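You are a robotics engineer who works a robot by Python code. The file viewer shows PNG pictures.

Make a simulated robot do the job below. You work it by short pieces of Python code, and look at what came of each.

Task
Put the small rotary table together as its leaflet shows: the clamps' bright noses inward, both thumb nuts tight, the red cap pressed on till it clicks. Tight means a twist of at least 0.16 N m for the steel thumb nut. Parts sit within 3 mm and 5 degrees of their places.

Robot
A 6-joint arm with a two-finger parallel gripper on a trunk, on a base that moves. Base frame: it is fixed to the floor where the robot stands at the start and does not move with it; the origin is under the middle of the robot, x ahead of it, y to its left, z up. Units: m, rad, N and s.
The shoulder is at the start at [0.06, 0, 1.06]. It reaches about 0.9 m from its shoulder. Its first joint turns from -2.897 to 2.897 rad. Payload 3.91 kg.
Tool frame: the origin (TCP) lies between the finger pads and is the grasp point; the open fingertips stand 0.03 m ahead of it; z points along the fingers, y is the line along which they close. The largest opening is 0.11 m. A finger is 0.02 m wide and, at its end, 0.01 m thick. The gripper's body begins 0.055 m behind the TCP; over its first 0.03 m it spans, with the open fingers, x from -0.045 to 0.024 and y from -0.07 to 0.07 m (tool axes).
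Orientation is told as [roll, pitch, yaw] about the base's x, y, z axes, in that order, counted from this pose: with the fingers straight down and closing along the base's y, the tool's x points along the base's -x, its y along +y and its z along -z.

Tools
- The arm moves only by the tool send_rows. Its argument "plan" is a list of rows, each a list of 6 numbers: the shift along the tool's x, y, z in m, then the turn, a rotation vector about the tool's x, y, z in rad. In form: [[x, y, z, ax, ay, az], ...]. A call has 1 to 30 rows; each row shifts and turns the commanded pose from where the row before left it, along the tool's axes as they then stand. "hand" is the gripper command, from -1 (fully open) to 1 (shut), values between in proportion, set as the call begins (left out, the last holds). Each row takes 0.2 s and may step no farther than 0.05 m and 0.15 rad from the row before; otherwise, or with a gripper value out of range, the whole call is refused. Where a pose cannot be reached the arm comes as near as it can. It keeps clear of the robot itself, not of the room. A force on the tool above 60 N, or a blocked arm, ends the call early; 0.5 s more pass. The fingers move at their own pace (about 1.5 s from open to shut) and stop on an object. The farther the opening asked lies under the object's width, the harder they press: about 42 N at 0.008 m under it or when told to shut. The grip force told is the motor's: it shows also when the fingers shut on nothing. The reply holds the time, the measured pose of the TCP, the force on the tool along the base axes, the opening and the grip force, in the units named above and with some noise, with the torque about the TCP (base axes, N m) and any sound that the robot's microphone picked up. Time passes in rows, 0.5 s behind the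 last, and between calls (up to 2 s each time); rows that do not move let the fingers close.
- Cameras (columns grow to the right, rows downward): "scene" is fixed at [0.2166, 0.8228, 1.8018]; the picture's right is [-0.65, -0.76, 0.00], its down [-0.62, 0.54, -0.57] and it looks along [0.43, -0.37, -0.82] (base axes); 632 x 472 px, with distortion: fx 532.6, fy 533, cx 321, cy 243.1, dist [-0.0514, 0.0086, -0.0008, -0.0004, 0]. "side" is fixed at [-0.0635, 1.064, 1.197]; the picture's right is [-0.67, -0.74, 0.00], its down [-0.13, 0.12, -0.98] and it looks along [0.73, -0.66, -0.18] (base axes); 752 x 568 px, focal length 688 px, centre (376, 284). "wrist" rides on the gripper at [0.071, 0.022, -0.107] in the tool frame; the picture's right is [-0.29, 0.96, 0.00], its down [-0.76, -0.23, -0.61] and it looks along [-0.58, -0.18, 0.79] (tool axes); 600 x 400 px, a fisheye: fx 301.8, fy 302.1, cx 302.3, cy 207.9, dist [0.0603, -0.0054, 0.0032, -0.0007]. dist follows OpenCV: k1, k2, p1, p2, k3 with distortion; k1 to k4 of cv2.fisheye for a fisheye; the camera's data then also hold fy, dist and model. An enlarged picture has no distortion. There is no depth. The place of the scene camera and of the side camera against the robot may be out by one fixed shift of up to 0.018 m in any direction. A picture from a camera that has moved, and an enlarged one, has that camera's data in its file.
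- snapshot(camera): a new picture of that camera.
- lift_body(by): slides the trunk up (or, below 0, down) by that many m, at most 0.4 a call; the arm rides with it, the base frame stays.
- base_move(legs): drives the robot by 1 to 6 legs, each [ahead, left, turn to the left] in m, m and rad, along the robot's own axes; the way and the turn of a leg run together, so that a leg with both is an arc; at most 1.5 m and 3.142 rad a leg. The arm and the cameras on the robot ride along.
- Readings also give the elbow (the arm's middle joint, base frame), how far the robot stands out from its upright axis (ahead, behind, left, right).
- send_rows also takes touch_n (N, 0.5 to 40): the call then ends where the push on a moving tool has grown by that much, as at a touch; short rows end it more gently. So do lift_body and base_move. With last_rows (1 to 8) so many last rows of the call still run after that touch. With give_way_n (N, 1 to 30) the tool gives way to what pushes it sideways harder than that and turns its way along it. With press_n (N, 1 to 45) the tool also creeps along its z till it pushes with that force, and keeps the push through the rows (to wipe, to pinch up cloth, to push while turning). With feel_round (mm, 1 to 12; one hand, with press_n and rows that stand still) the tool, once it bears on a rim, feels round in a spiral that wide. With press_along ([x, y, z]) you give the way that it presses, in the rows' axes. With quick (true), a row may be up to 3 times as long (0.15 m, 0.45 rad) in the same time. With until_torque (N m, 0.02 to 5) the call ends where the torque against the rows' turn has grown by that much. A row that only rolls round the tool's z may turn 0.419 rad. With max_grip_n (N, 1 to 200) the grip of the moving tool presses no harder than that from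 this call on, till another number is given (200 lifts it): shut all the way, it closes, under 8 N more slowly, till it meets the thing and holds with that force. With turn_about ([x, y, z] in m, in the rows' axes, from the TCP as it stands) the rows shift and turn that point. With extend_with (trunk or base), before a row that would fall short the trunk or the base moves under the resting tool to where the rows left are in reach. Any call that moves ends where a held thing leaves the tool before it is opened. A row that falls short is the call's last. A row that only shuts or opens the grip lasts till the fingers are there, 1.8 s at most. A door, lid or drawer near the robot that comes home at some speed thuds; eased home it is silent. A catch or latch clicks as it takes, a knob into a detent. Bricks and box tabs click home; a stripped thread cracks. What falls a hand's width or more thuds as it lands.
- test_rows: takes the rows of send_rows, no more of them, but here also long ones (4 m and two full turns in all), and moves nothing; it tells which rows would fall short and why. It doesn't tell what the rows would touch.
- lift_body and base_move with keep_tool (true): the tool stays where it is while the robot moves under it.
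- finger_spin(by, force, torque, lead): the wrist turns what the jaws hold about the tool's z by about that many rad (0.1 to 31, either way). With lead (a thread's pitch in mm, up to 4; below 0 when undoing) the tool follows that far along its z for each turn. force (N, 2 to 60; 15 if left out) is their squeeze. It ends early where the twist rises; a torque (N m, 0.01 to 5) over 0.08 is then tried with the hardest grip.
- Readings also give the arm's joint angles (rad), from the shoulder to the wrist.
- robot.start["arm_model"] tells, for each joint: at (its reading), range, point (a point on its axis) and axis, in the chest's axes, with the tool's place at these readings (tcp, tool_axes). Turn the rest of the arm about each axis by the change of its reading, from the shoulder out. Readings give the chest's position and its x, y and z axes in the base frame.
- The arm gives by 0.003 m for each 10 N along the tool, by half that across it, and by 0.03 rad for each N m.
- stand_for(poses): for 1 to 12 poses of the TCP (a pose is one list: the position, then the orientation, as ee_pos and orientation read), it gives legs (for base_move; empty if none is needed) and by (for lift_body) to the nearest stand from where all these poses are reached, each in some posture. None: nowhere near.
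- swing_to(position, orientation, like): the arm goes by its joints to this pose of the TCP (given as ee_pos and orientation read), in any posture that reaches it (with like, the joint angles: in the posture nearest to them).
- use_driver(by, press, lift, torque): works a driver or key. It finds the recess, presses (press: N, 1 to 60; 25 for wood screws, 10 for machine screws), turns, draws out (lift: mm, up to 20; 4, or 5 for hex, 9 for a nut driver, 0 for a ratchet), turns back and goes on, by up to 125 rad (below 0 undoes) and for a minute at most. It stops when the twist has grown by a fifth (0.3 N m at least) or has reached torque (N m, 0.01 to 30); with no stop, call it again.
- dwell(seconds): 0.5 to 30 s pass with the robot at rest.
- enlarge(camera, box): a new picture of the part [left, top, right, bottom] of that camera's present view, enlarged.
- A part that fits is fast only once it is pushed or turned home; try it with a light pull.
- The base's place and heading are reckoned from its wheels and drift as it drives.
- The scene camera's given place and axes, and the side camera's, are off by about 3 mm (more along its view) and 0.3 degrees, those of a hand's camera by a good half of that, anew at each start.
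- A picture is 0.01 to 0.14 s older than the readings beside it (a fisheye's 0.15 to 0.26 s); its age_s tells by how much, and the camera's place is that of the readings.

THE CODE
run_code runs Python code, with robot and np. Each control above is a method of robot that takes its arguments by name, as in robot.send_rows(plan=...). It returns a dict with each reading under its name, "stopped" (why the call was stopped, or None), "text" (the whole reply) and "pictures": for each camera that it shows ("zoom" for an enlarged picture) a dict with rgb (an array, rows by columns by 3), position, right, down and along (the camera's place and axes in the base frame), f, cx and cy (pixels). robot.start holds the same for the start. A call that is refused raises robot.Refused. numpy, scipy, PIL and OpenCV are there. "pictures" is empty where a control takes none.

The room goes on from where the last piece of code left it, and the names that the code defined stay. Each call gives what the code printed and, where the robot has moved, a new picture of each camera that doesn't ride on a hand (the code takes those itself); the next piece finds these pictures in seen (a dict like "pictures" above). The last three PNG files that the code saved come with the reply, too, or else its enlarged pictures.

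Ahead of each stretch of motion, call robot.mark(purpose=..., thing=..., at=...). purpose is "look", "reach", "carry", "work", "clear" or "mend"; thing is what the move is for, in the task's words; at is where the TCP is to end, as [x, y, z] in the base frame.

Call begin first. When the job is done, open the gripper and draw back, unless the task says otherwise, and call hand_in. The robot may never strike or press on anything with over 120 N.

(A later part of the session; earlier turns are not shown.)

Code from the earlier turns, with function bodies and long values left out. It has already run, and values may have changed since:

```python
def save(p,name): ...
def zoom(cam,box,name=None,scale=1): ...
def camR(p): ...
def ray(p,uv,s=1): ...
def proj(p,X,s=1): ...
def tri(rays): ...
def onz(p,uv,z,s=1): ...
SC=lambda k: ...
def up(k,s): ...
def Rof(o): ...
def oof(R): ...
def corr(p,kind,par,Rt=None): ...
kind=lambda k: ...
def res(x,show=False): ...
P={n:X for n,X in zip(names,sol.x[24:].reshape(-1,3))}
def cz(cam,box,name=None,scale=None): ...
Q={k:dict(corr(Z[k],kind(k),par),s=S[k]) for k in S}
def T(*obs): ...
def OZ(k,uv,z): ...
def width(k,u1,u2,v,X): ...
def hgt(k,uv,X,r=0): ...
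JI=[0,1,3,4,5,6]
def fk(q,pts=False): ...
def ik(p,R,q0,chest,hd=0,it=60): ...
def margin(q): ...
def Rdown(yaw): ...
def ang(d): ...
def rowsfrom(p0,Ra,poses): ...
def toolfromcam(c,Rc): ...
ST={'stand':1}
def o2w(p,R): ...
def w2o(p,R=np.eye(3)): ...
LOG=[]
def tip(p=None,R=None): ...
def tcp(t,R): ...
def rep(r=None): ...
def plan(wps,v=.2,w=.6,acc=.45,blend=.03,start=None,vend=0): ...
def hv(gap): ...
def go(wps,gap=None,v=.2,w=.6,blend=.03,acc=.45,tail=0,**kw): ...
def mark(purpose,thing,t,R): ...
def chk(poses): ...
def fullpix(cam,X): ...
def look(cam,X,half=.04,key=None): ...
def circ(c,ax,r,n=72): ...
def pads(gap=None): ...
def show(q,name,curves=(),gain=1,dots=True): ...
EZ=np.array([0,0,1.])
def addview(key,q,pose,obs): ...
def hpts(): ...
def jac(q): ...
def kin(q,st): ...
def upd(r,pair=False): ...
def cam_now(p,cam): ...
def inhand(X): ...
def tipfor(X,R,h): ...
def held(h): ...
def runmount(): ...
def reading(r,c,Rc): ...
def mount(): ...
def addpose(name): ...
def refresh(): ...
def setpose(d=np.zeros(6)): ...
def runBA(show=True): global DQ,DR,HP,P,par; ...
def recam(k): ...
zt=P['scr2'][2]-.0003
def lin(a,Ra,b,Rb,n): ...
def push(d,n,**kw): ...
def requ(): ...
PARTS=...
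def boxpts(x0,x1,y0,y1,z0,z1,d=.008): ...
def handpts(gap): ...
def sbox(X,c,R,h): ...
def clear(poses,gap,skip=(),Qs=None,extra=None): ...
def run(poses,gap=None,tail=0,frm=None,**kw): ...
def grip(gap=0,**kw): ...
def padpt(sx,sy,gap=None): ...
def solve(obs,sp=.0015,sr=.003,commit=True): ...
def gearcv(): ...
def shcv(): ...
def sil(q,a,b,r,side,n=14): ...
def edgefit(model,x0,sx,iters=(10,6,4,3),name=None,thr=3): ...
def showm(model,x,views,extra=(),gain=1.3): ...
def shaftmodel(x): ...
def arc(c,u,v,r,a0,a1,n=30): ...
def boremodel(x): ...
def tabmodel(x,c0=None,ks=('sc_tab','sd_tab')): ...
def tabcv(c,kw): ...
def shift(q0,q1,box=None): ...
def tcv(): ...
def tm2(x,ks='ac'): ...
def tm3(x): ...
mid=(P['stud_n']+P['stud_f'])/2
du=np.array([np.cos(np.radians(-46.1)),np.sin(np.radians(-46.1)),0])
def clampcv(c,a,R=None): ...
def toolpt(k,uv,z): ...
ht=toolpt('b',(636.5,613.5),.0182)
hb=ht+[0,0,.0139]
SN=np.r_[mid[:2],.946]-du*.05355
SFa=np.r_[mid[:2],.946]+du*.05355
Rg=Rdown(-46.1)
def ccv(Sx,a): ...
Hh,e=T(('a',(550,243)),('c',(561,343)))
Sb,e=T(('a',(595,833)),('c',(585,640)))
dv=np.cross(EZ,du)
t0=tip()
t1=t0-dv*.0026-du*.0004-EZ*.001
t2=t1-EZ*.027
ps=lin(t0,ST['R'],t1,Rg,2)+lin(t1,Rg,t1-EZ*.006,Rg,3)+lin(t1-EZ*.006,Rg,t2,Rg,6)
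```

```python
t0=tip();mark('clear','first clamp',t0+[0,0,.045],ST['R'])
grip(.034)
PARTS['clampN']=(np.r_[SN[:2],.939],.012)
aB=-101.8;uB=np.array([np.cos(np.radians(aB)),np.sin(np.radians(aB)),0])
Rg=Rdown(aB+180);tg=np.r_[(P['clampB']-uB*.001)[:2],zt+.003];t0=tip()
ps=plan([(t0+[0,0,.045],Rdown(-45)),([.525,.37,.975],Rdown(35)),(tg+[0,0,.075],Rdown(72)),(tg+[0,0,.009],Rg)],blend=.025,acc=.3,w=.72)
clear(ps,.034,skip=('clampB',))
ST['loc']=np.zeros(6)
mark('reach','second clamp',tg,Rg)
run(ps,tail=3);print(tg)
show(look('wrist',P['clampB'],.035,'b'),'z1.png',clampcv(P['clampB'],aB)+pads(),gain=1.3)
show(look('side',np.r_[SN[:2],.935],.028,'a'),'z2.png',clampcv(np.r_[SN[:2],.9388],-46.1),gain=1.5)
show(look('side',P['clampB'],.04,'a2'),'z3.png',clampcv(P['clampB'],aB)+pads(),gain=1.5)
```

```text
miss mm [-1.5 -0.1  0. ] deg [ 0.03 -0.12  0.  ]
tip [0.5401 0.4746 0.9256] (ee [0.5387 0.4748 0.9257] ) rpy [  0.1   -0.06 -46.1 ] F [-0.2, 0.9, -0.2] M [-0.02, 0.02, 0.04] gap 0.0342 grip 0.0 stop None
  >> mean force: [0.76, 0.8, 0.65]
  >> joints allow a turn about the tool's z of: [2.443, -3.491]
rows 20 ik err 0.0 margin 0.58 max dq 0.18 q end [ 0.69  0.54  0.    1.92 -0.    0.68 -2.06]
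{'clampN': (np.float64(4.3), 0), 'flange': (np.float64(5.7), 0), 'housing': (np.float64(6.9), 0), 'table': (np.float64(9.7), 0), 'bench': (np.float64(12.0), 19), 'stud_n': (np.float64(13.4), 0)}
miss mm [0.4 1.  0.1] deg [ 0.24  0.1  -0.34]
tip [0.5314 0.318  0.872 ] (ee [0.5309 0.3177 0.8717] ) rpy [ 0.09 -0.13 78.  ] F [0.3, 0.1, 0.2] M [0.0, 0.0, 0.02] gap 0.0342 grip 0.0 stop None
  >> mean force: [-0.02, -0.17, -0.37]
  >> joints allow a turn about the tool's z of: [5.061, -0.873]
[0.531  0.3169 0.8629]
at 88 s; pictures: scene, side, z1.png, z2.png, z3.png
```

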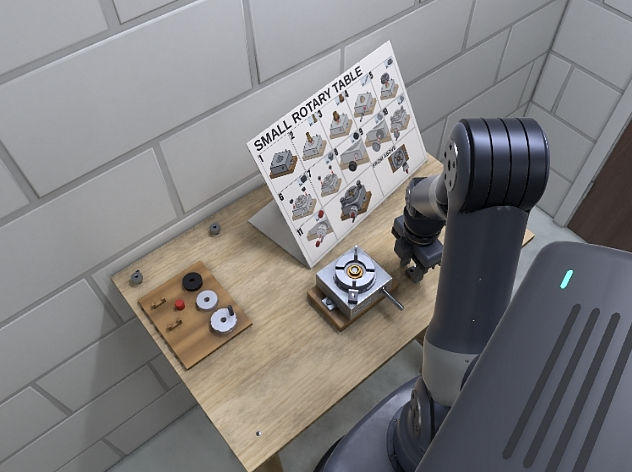

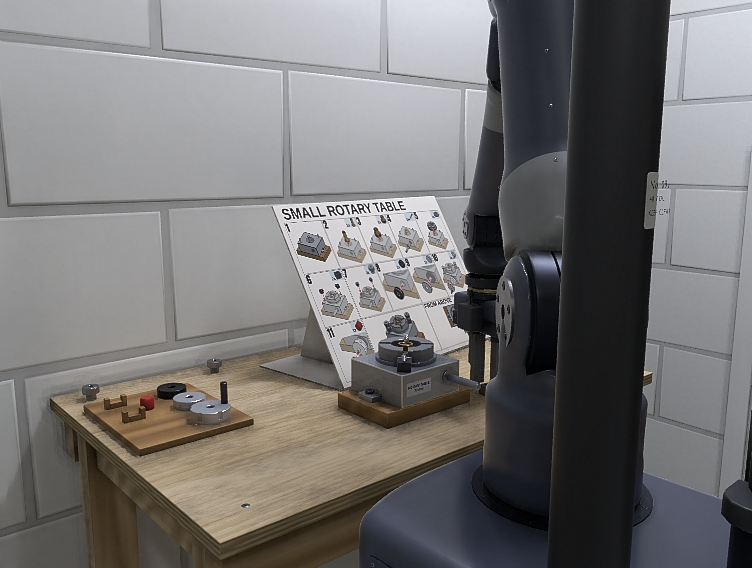

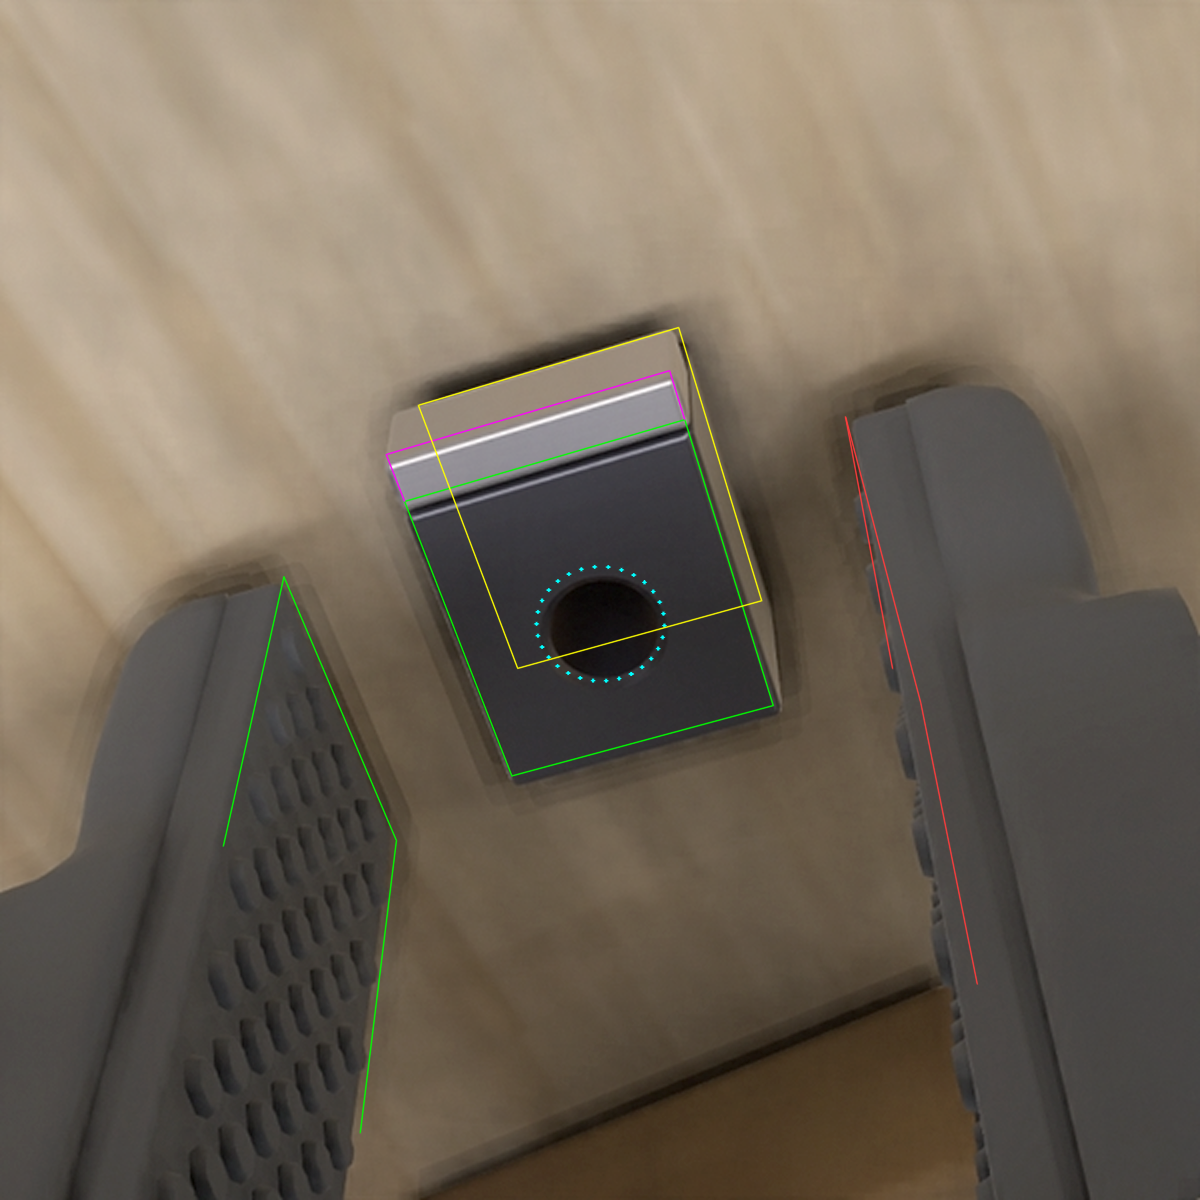

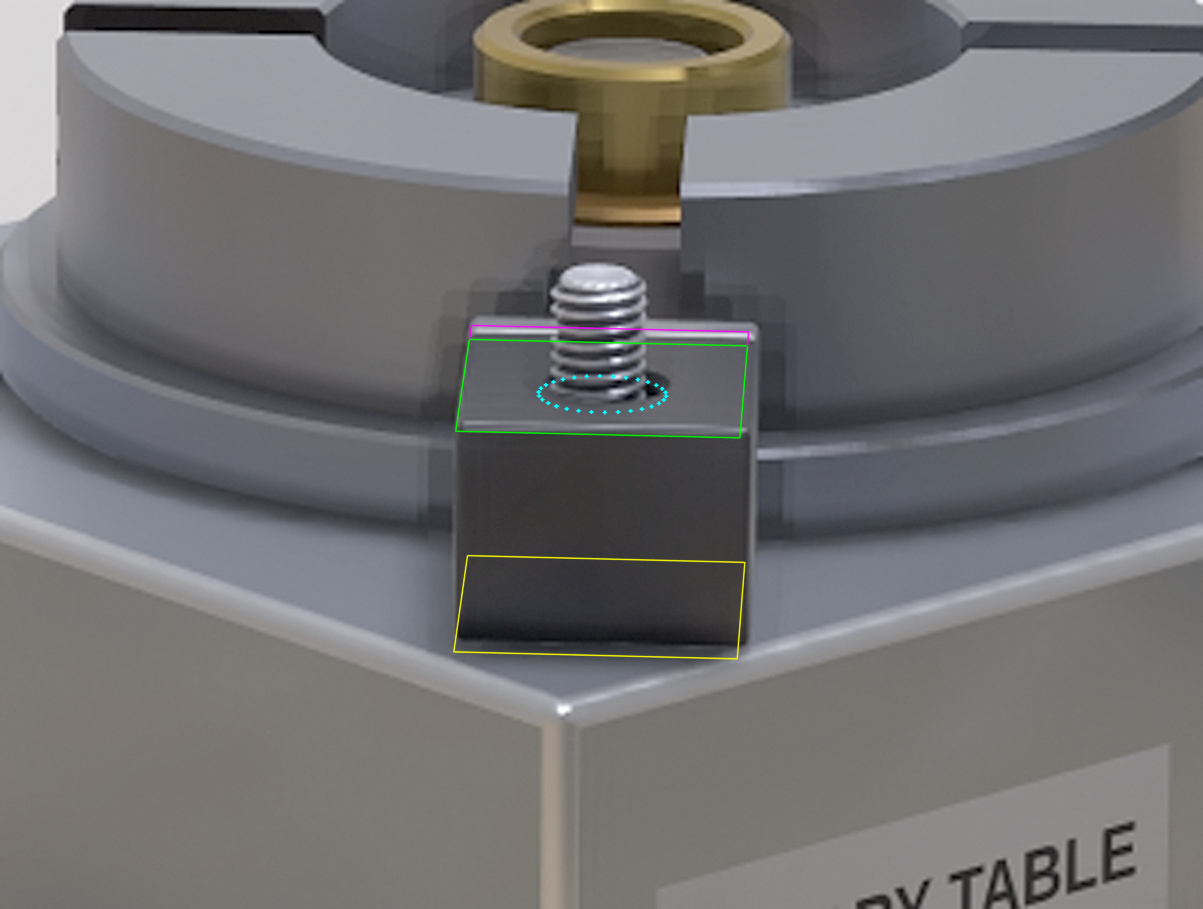

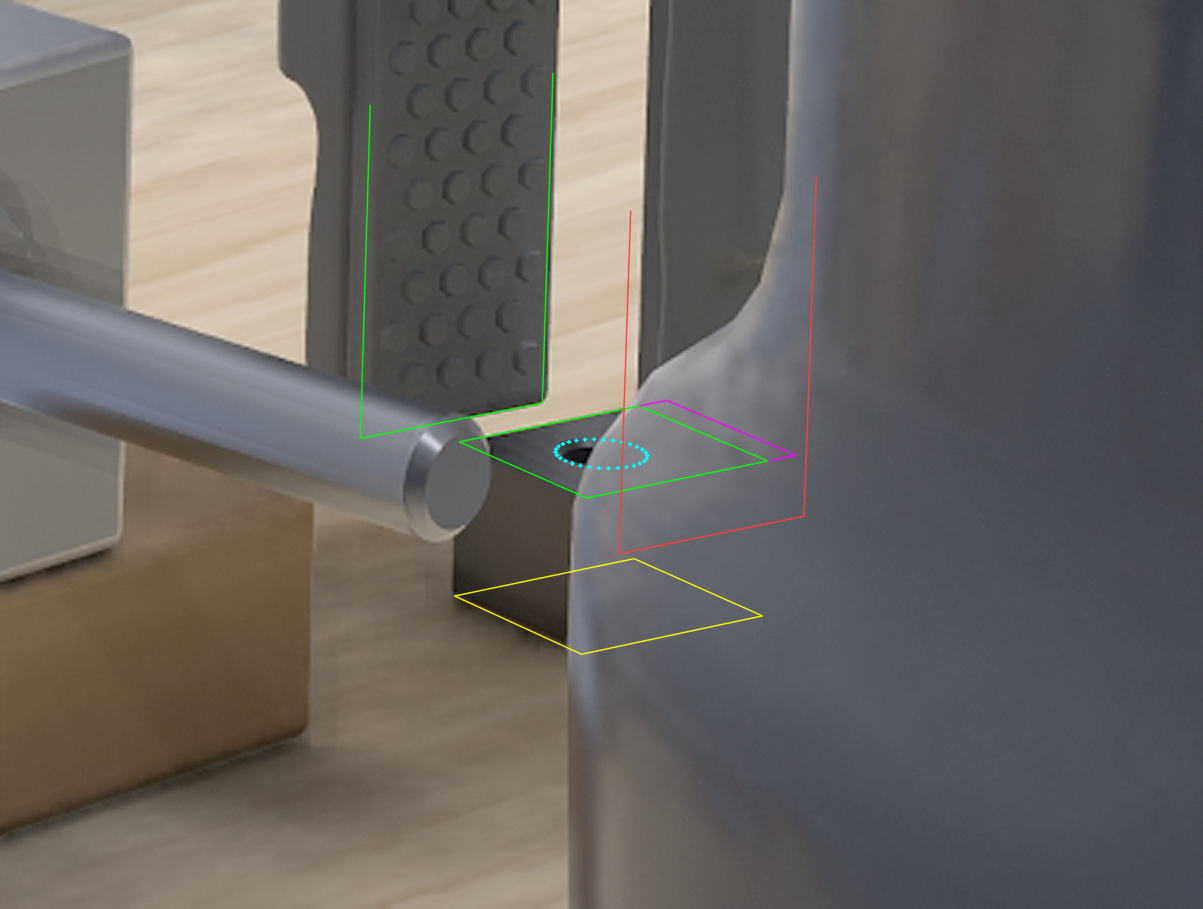

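```python
solve([('b','W',P['clampB'],(604,630)),('a2','H',padpt(1,-1),(547,402),3)])
tg=tg+[0,0,.001]
go([(tg,Rg)],v=.06)
grip(0)
print(inhand(P['clampB']))
show(look('wrist',P['clampB'],.03,'b'),'z1.png',clampcv(P['clampB'],aB)+pads(),gain=1.5)
```

```text
d mm/mrad [-0.  -0.5  0.   0.   0.2 -0.4] res [-0.1  0.2 -0.7 -0.3] sd [0.2 0.2 0.3 3.  3.  3. ]
tip [0.5314 0.3175 0.8721] rpy [ 0.1  -0.13 77.98] loc [-0.  -0.5  0.  -1.6 -0.5  2. ]
miss mm [ 0.5 -1.9  0.2] deg [-0.17 -0.24  0.19]
tip [0.5314 0.3156 0.864 ] (ee [0.5309 0.3154 0.864 ] ) rpy [-0.1   0.04 78.27] F [-0.1, -0.3, -0.4] M [0.02, 0.0, 0.01] gap 0.0342 grip 0.1 stop None
  >> joints allow a turn about the tool's z of: [5.061, -0.873]
miss mm [ 0.5 -0.7 -0.2] deg [-0.11 -0.14  0.12]
tip [0.5317 0.3152 0.8638] (ee [0.5313 0.3153 0.8637] ) rpy [-0.15  0.07 78.31] F [0.0, -0.1, 0.4] M [0.0, 0.02, 0.02] gap 0.0173 grip 42.1 stop None
  >> mean force: [-0.08, 0.1, -0.17]
  >> joints allow a turn about the tool's z of: [5.061, -0.873]
[-0.0005  0.001   0.02  ]
at 90 s; pictures: scene, side, z1.png
```

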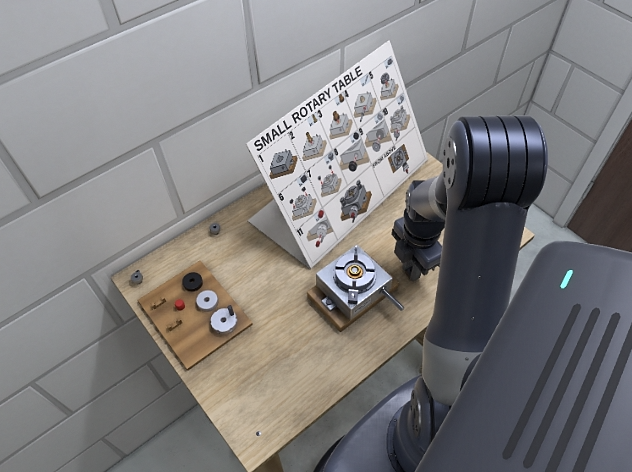

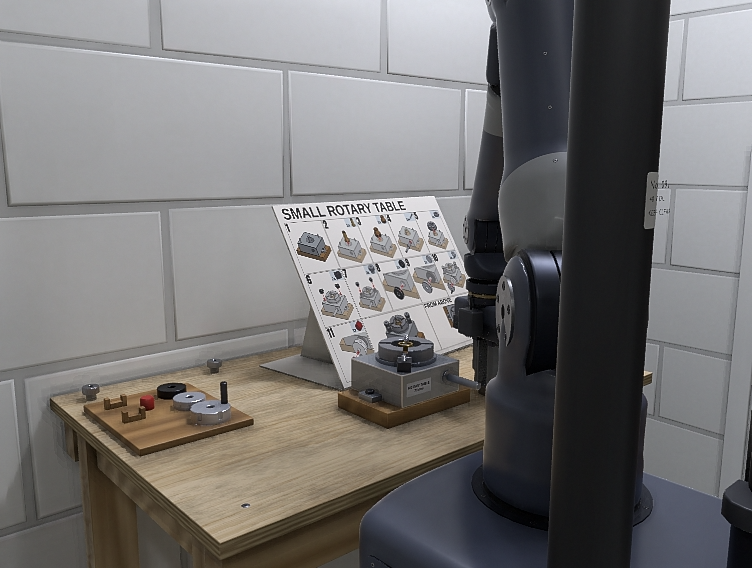

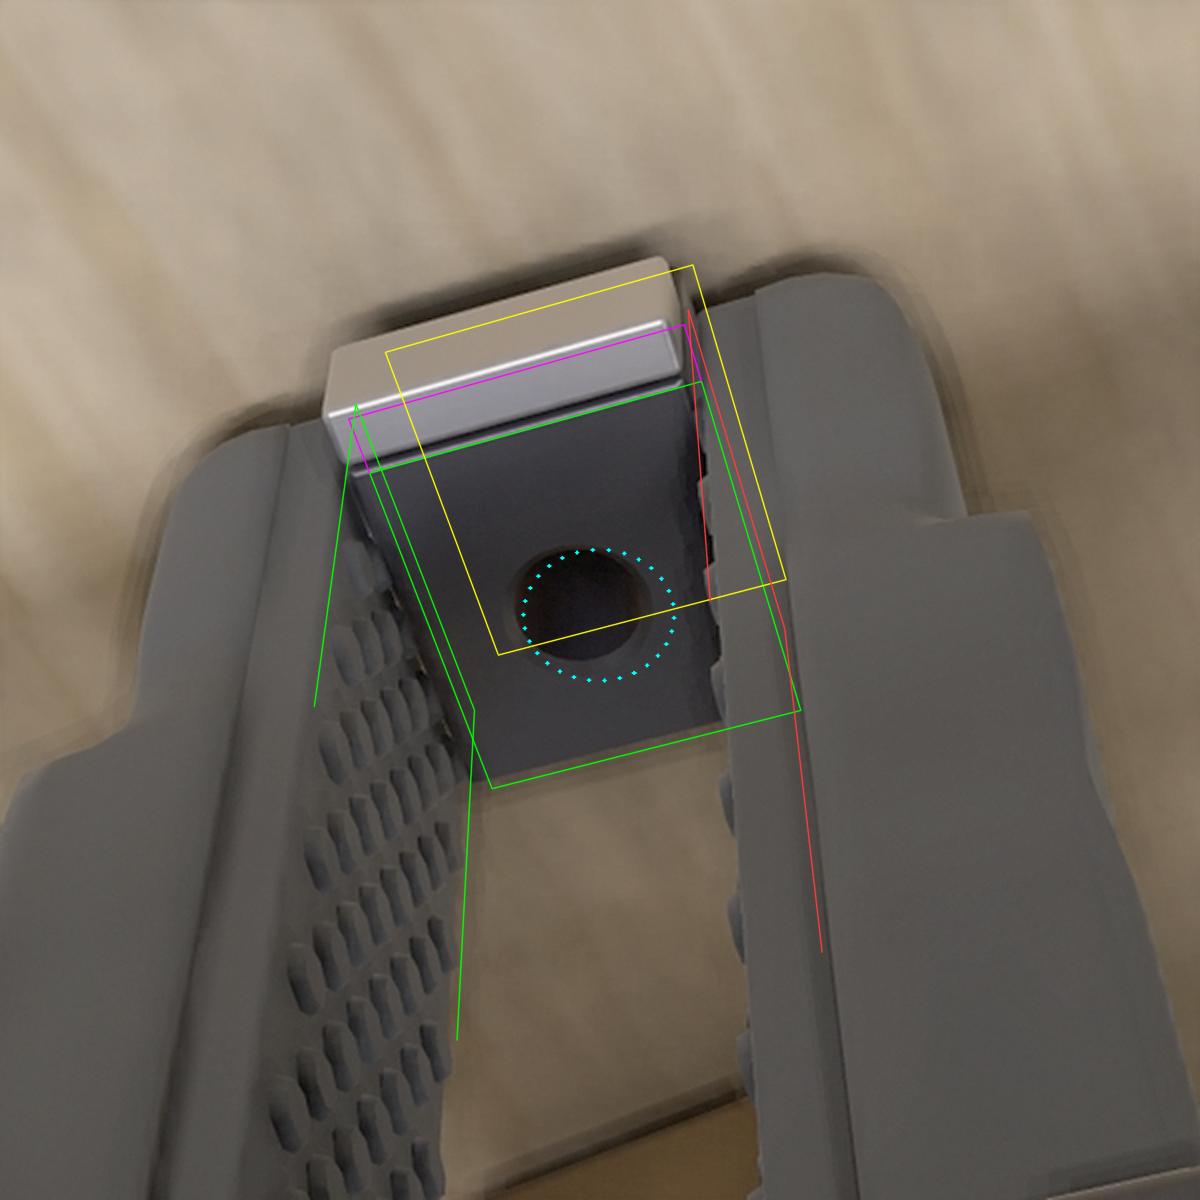

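```python
ht=toolpt('b',(579,608),.0197);hb=ht+[0,0,.0136];print(ht);PARTS.pop('clampB')
SFa=np.array([.6160,.3971,.9457]);SN=np.array([.5414,.4746,.946])
Rg=Rdown(-46.1);t0=tip();t1=tipfor(SFa+du*.0004+[0,0,.006],Rg,hb)
ps=plan([(t0+[0,0,.06],Rdown(70)),([.575,.345,.98],Rdown(0)),(t1+[0,0,.022],Rdown(-42)),(t1,Rg)],blend=.025,acc=.3,w=.72)
clear(ps,.017)
mark('carry','second clamp',tipfor(np.r_[SFa[:2],.9246],Rg,hb),Rg)
ST['loc']=np.zeros(6)
run(ps,tail=4);print((held(hb)-SFa)@np.c_[du,dv,EZ]*1e3)
show(look('side',SFa+[0,0,.004],.028,'a'),'z1.png',ccv(SFa,180),gain=1.5)
show(look('scene',SFa+[0,0,.004],.03,'c'),'z2.png',ccv(SFa,180),gain=1.5)
```

```text
[0.0004 0.0003 0.0197]
rows 19 ik err 0.0 margin 0.73 max dq 0.18 q end [ 0.38  0.42  0.    1.75 -0.    0.97  0.42]
{'bench': (np.float64(9.8), 0), 'table': (np.float64(10.7), 18), 'stud_f': (np.float64(10.8), 18), 'flange': (np.float64(24.2), 18), 'housing': (np.float64(30.3), 18)}
miss mm [-1.1  3.3  2. ] deg [0.21 0.06 0.24]
tip [0.6152 0.3997 0.957 ] (ee [0.6151 0.3997 0.9566] ) rpy [  0.06   0.12 -45.95] F [0.3, 0.0, -1.0] M [-0.03, -0.03, -0.02] gap 0.0173 grip 42.1 stop None
  >> mean force: [0.02, -0.29, -0.45]
  >> joints allow a turn about the tool's z of: [2.443, -3.316]
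[-2.7583  1.531   7.9941]
at 94 s; pictures: scene, side, z1.png, z2.png
```

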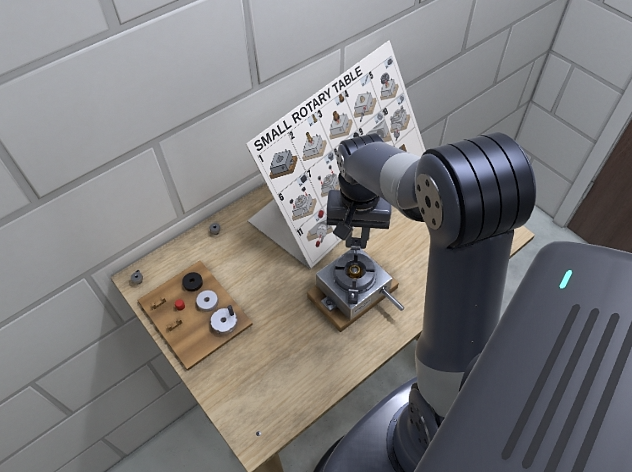

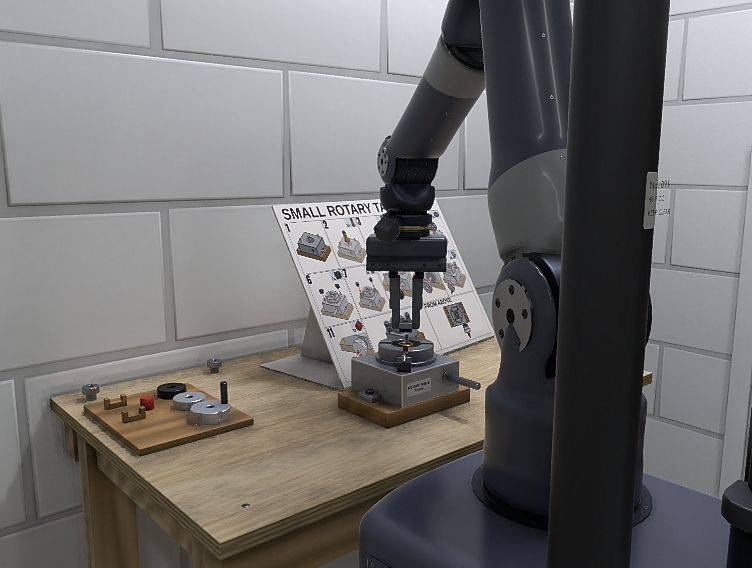

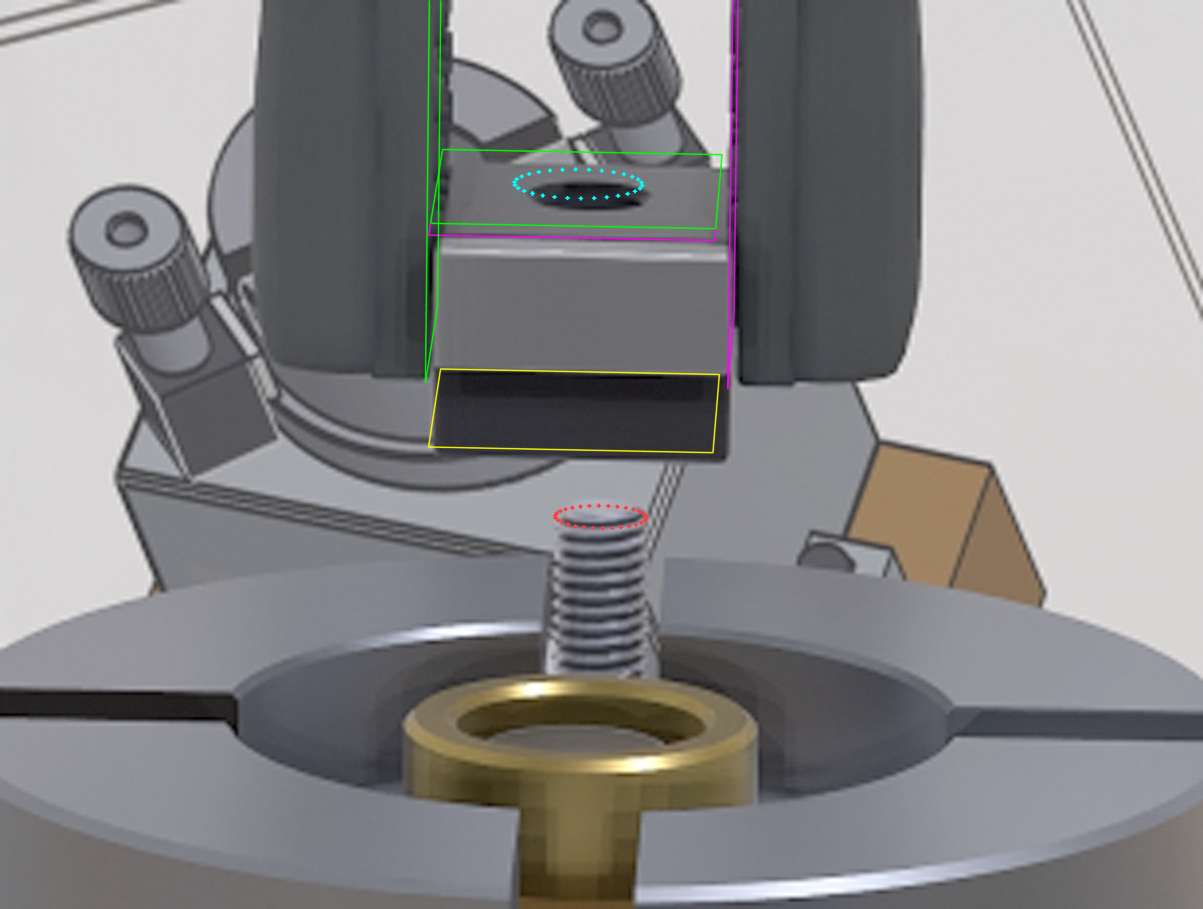

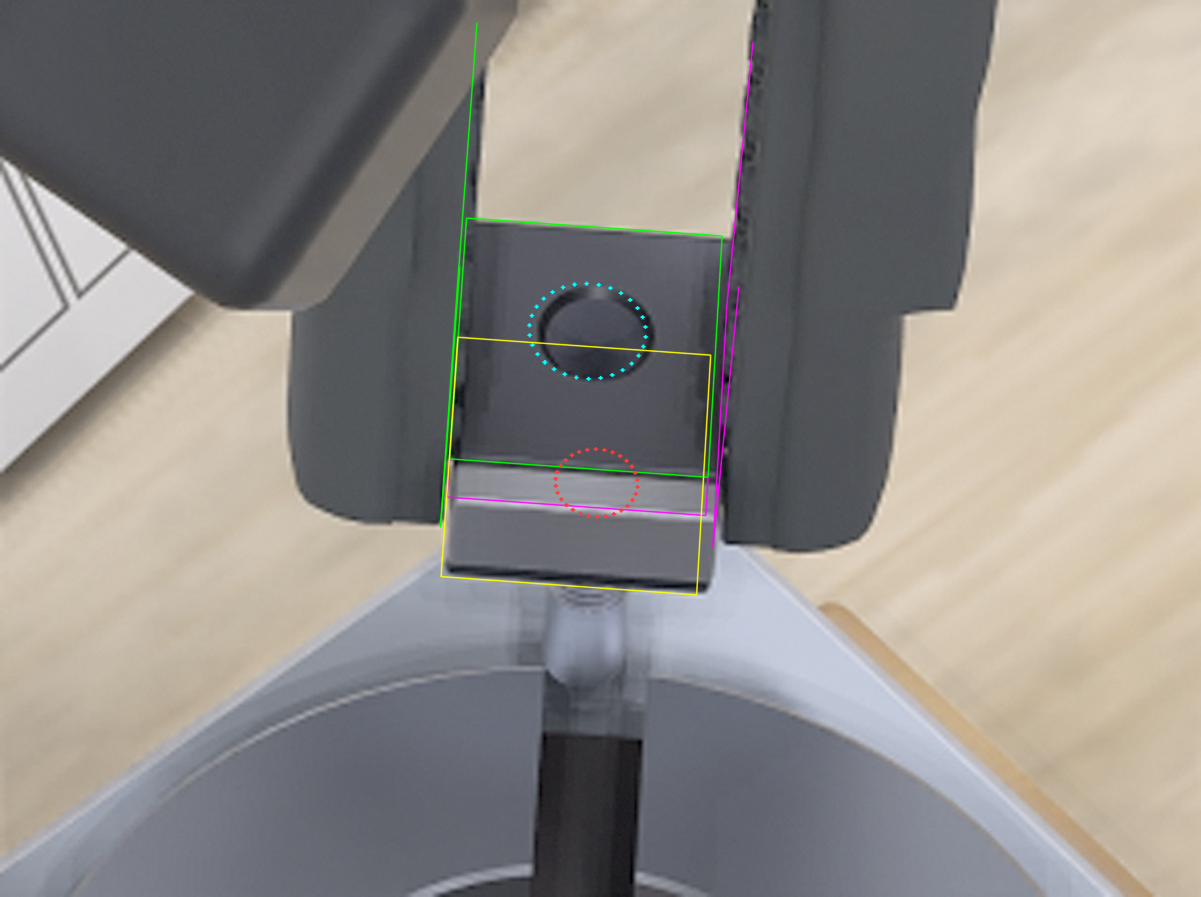

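```python
Hh,e=T(('a',(587,194)),('c',(596,333)));off=(Hh-SFa)@np.c_[du,dv,EZ];print(e,off*1e3)
t0=tip();t1=t0-dv*off[1]*.8+du*(-off[0]*.85+.0003)-EZ*(off[2]-.0136-.002);t2=t1-EZ*.0265+du*.0003
ps=lin(t0,ST['R'],t1,Rg,3)+lin(t1,Rg,t1-EZ*.006,Rg,3)+lin(t1-EZ*.006,Rg,t2,Rg,7)
run(ps,touch_n=6);print((tip()-t0)@np.c_[du,dv,EZ]*1e3+off*1e3-[0,0,13.6])
```

```text
[0.03 0.03] [-2.3477  0.9306 20.848 ]
miss mm [ 1.2 -1.8 25.7] deg [-0.24  0.3  -0.31]
tip [0.6176 0.3954 0.951 ] (ee [0.6174 0.396  0.9515] ) rpy [ -0.13   0.01 -46.21] F [0.4, -1.4, 1.0] M [-0.03, -0.02, -0.01] gap 0.0173 grip 42.2 stop stopped in row 6: the force on the tool changed by as much as was asked; the commanded pose now lies on the row's line, as far along as the tool got
  >> joints allow a turn about the tool's z of: [2.443, -3.316]
  >> stopped in row 6: the force on the tool changed by as much as was asked; the commanded pose now lies on the row's line, as far along as the tool got
[ 2.3546 -0.311   1.2118]
at 96 s; pictures: scene, side
```

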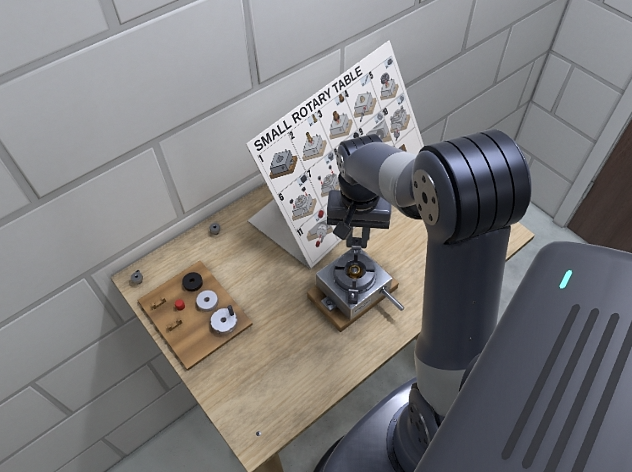

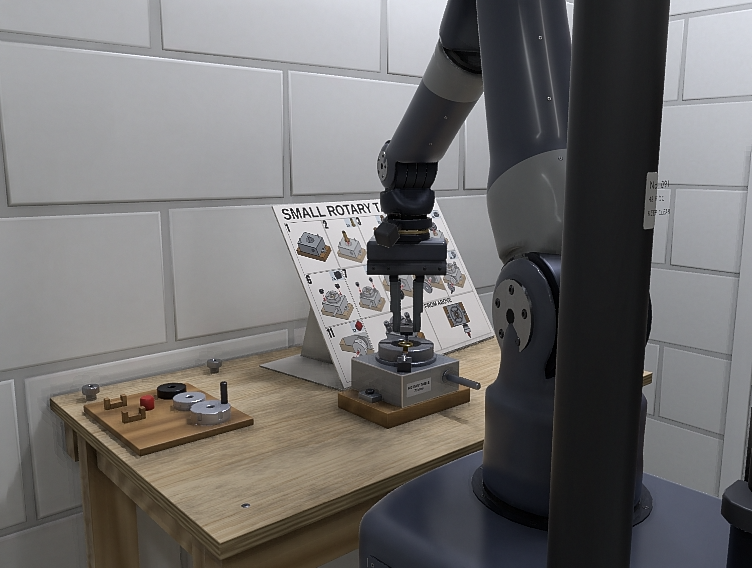

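```python
QQ=np.array([r_['joint angles'] for r_,_,_ in LOG])
for j in JI:
    u=np.unique(QQ[:,j]);ss=np.linspace(.0021,.008,6000);c=np.abs(np.exp(2j*np.pi*u[:,None]/ss).mean(0));print(j,len(u),ss[c.argmax()].round(5),c.max().round(2))
print(QQ[-22:,JI])
show(look('side',SFa+[0,0,.004],.028,'a'),'z1.png',[],gain=1.5)
show(look('scene',SFa+[0,0,.004],.03,'c'),'z2.png',[],gain=1.5)
```

```text
0 32 0.00234 0.58
1 34 0.00234 0.57
3 37 0.00234 0.54
4 10 0.00238 0.51
5 38 0.00234 0.44
6 36 0.00234 0.55
[[ 0.827  0.717  1.559  0.002  0.86  -0.391]
 [ 0.827  0.717  1.559  0.002  0.86  -0.391]
 [ 0.827  0.717  1.559  0.002  0.86  -0.391]
 [ 0.836  0.733  1.562  0.002  0.84  -0.389]
 [ 0.831  0.735  1.562 -0.007  0.841 -0.379]
 [ 0.319  0.297  1.894 -0.005  0.949  1.262]
 [ 0.319  0.318  1.916 -0.005  0.906  1.264]
 [ 0.314  0.318  1.915 -0.005  0.908  1.267]
 [ 0.318  0.318  1.916 -0.003  0.904  1.264]
 [ 0.325  0.353  1.925 -0.002  0.864  1.257]
 [ 0.325  0.354  1.922 -0.003  0.871  1.257]
 [ 0.325  0.353  1.927 -0.002  0.859  1.253]
 [-0.047  0.745  1.52  -0.003  0.873  2.025]
 [-0.042  0.784  1.501  0.003  0.853  2.007]
 [ 0.225  0.213  2.047 -0.002  0.876  0.578]
 [ 0.237  0.267  2.084  0.002  0.785  0.565]
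 [ 0.237  0.267  2.084  0.     0.784  0.564]
 [ 0.695  0.543  1.92   0.002  0.681 -2.058]
 [ 0.7    0.56   1.923  0.002  0.649 -2.07 ]
 [ 0.698  0.562  1.922  0.     0.651 -2.068]
 [ 0.384  0.412  1.752  0.002  0.976  0.414]
 [ 0.387  0.433  1.745 -0.007  0.965  0.424]]
at 96 s; pictures: z1.png, z2.png
```

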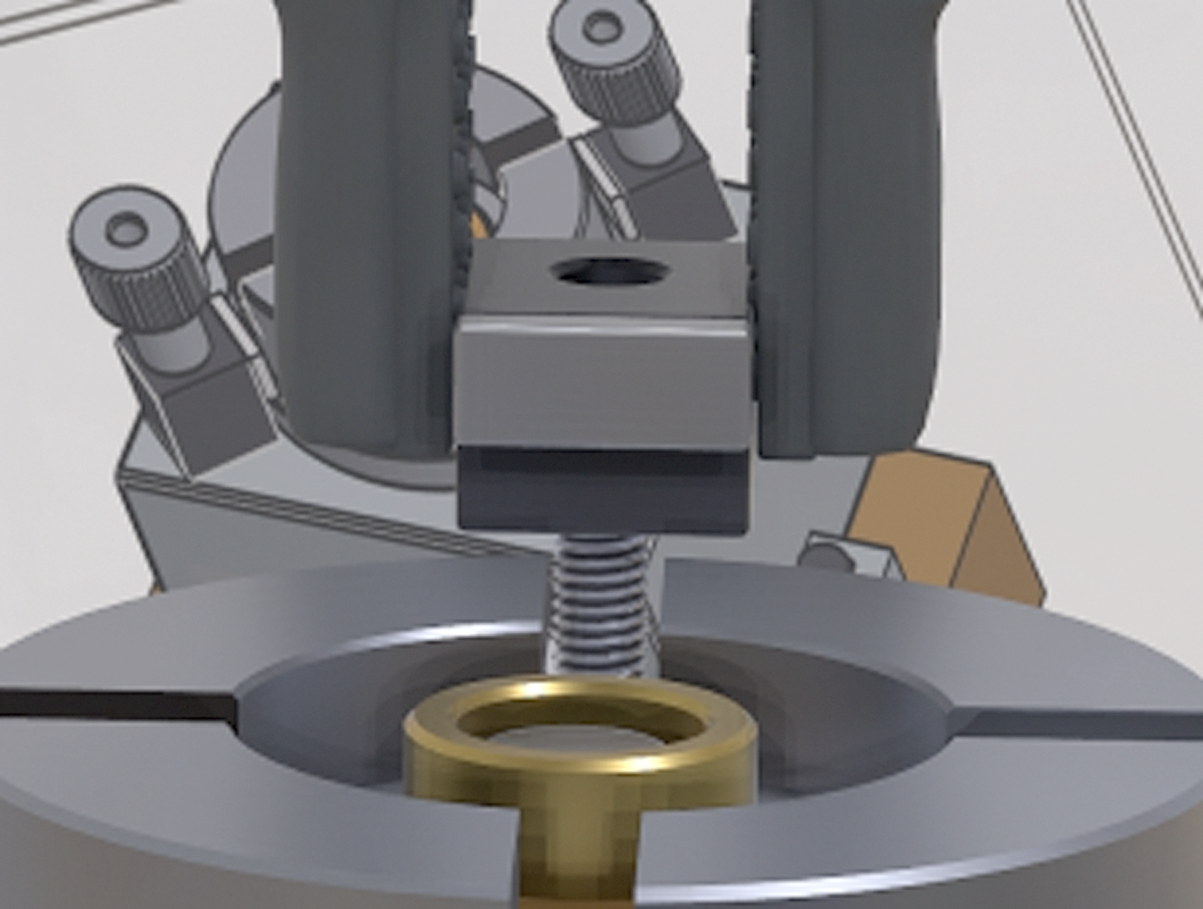

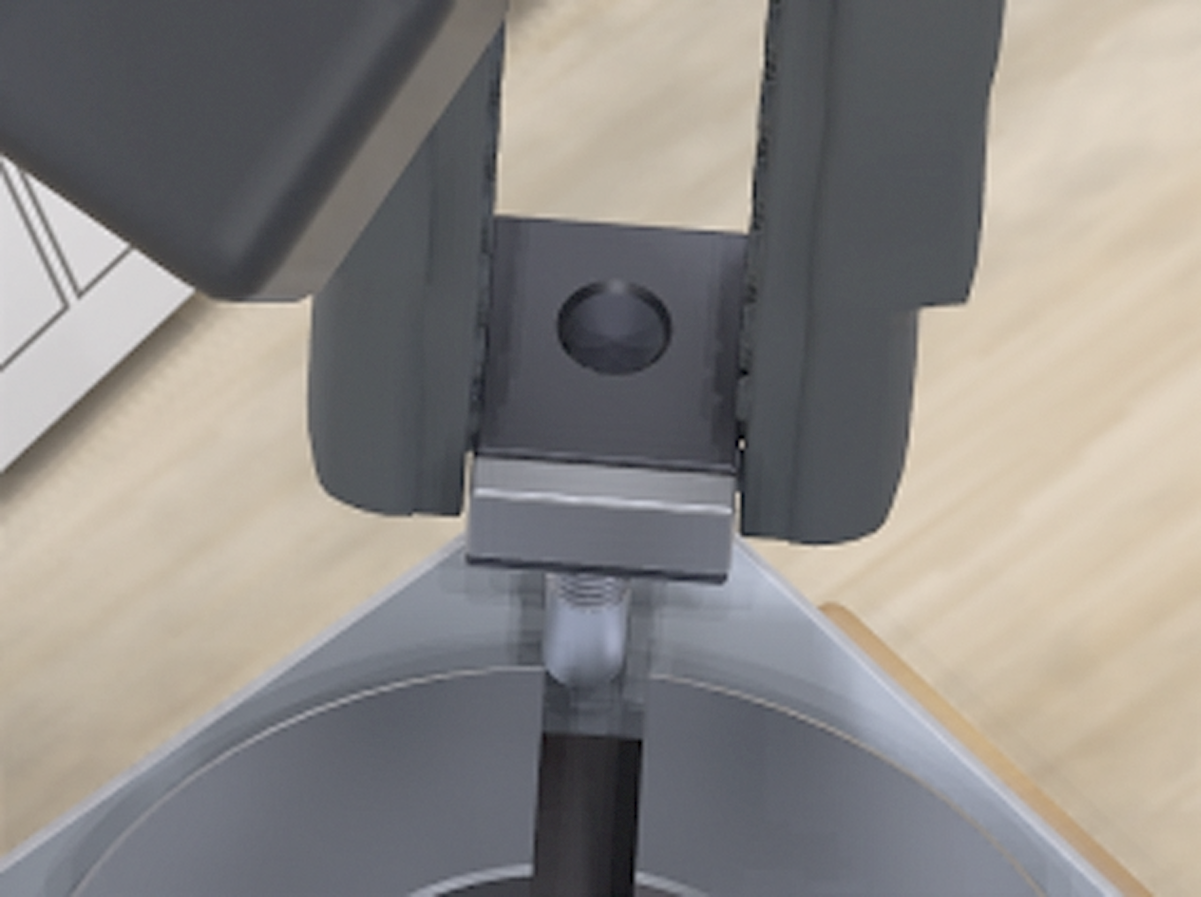

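```python
Hh,e=T(('a',(609,270)),('c',(614,327)));off=(Hh-SFa)@np.c_[du,dv,EZ];print(e,off*1e3)
t0=tip();t1=t0-du*(off[0]-.0001)-dv*off[1]
run(lin(t0,ST['R'],t1,ST['R'],5),tail=5,press_n=4);setpose(ST['loc']);print((tip()-t0)@np.c_[du,dv,EZ]*1e3+off*1e3-[0,0,13.6])
```

```text
[0.02 0.02] [ 2.4339 -0.3256 14.967 ]
miss mm [-0.6  0.9 -8.9] deg [-0.11  0.24 -0.13]
tip [0.6158 0.3979 0.9452] (ee [0.6154 0.3988 0.942 ] ) rpy [ -0.22   0.04 -46.25] F [-0.4, 0.5, -0.4] M [0.01, 0.02, -0.03] gap 0.0173 grip 42.1 stop None
  >> mean force: [-0.16, 0.17, -0.58]
  >> joints allow a turn about the tool's z of: [2.443, -3.316]
[-0.9908  0.051  -7.5494]
at 98 s; pictures: scene, side
```

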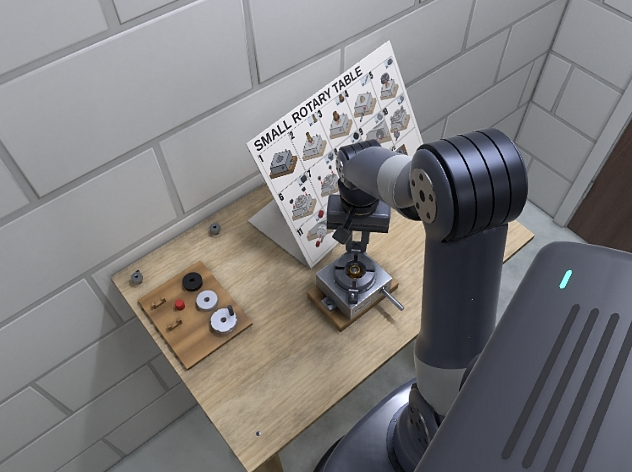

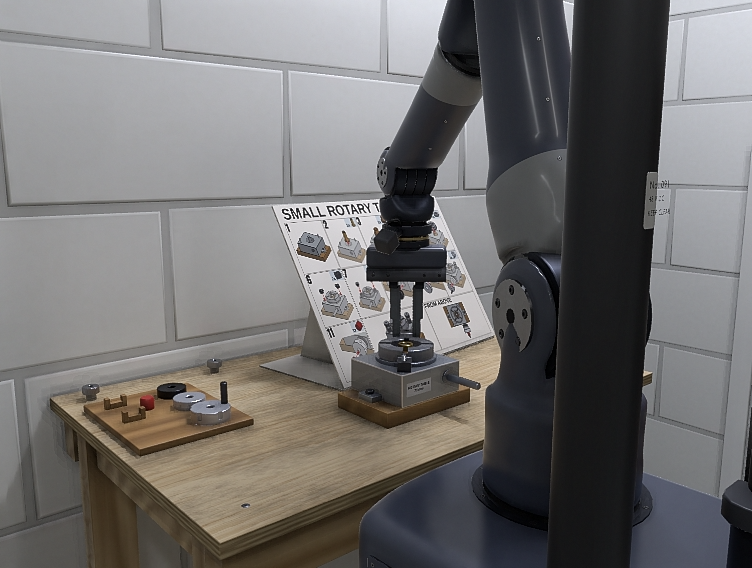

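```python
ta=tip();t1=ta+du*.0016-EZ*.003;t2=t1-EZ*.0145
run(lin(ta,ST['R'],t1,Rg,2)+lin(t1,Rg,t2,Rg,6),touch_n=6);print((tip()-t0)@np.c_[du,dv,EZ]*1e3+off*1e3-[0,0,13.6])
```

```text
miss mm [-0.6 -0.3  5.1] deg [ 0.04 -0.13  0.29]
tip [0.616  0.3968 0.9296] (ee [0.6165 0.3969 0.9294] ) rpy [  0.04  -0.02 -46.  ] F [1.6, 2.3, 2.2] M [0.08, -0.01, -0.02] gap 0.0173 grip 42.2 stop stopped in row 8: the force on the tool changed by as much as was asked; the commanded pose now lies on the row's line, as far along as the tool got
  >> joints allow a turn about the tool's z of: [2.618, -3.316]
  >> stopped in row 8: the force on the tool changed by as much as was asked; the commanded pose now lies on the row's line, as far along as the tool got
[  0.3531  -0.5666 -19.9538]
at 100 s; pictures: scene, side
```

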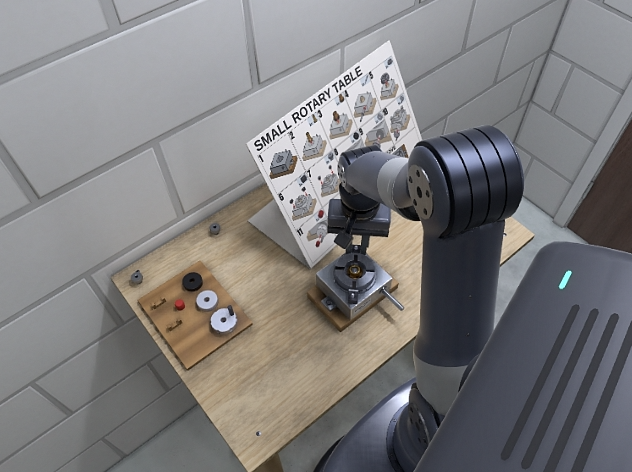

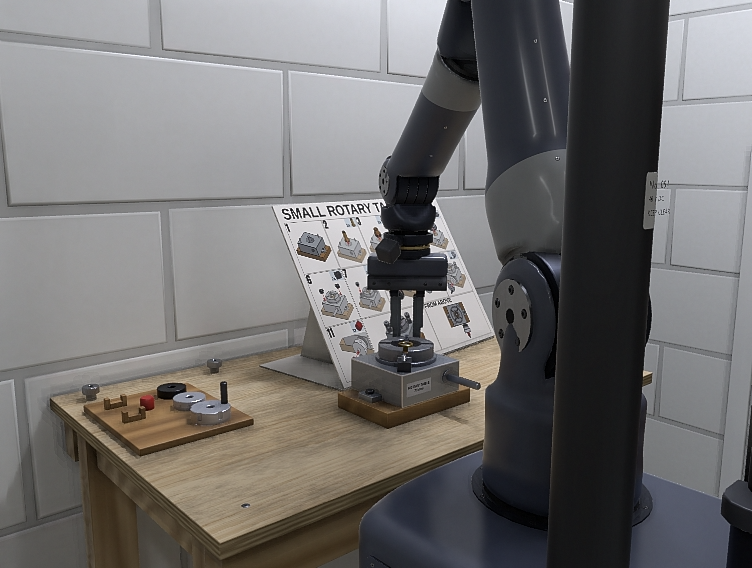

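```python
t0=tip();mark('clear','second clamp',t0+[0,0,.045],ST['R'])
grip(.040)
PARTS['clampF']=(np.r_[SFa[:2],.939],.012)
seen_=set()
for r_,_,_ in LOG:
    a=(round(-np.degrees(r_['joint angles'][0])),round(np.degrees(r_['orientation'][2])))
    if a in seen_: continue
    seen_.add(a);print(a,round(r_['stands out'][0]+r_['robot x, y, heading'][0]-r_['ee_pos'][0],4),round(r_['stands out'][0]+r_['chest position'][0]-r_['ee_pos'][0],4))
W2=[T(('sc_wall',a),('sd_wall',b))[0] for a,b in [((315,427),(404,434)),((337,409),(427,427)),((400,657),(421,765)),((421,644),(444,759)),((645,233),(716,398)),((668,218),(735,394))]]
print(np.array(W2),P['nut1'],P['nut2'],OZ('sd_legs',(34,626),zt))
show(look('scene',np.r_[SFa[:2],.935],.03,'c'),'z1.png',clampcv(np.r_[SFa[:2],.9388],133.9),gain=1.5)
show(look('wrist',np.r_[SFa[:2],.935],.03,'b'),'z2.png',clampcv(np.r_[SFa[:2],.9388],133.9),gain=1.5)
```

```text
miss mm [ 0.1 -0.2 -0.2] deg [ 0.11 -0.07  0.13]
tip [0.6161 0.3966 0.9295] (ee [0.6164 0.3972 0.9296] ) rpy [  0.09  -0.01 -45.95] F [0.7, -0.1, -1.0] M [-0.02, 0.01, 0.0] gap 0.0402 grip 0.0 stop None
  >> mean force: [0.2, 0.68, 0.7]
  >> joints allow a turn about the tool's z of: [2.618, -3.316]
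(45, 0) 0.0552 0.0528
(27, 0) 0.0595 0.0576
(28, 0) 0.0602 0.0583
(-19, 0) 0.0542 0.0522
(3, -30) 0.0487 0.0491
(-19, -162) 0.103 0.1027
(-18, -162) 0.1028 0.1025
(25, -1) 0.0572 0.0564
(-39, -1) 0.0752 0.0743
(-28, -1) 0.0593 0.0582
(-47, -25) 0.0583 0.0578
(-48, -26) 0.0594 0.06
(-18, -90) 0.0572 0.0561
(-19, -91) 0.0573 0.0562
(-19, -90) 0.058 0.0569
(3, -113) 0.0731 0.0723
(2, -113) 0.0738 0.0731
(-13, -46) 0.0589 0.0575
(-14, -46) 0.0567 0.0554
(-40, 78) 0.0604 0.0591
(-40, 79) 0.0606 0.0593
(-22, -46) 0.0574 0.0562
[[0.9378 0.6124 1.1139]
 [0.9382 0.5971 1.1175]
 [0.9387 0.6119 0.9063]
 [0.938  0.5964 0.9076]
 [0.9345 0.3868 1.1284]
 [0.9346 0.3702 1.1306]] [0.8864 0.7517 0.8795] [0.8853 0.5592 0.8796] [0.9281 0.7936 0.8599]
at 101 s; pictures: scene, side, z1.png, z2.png
```

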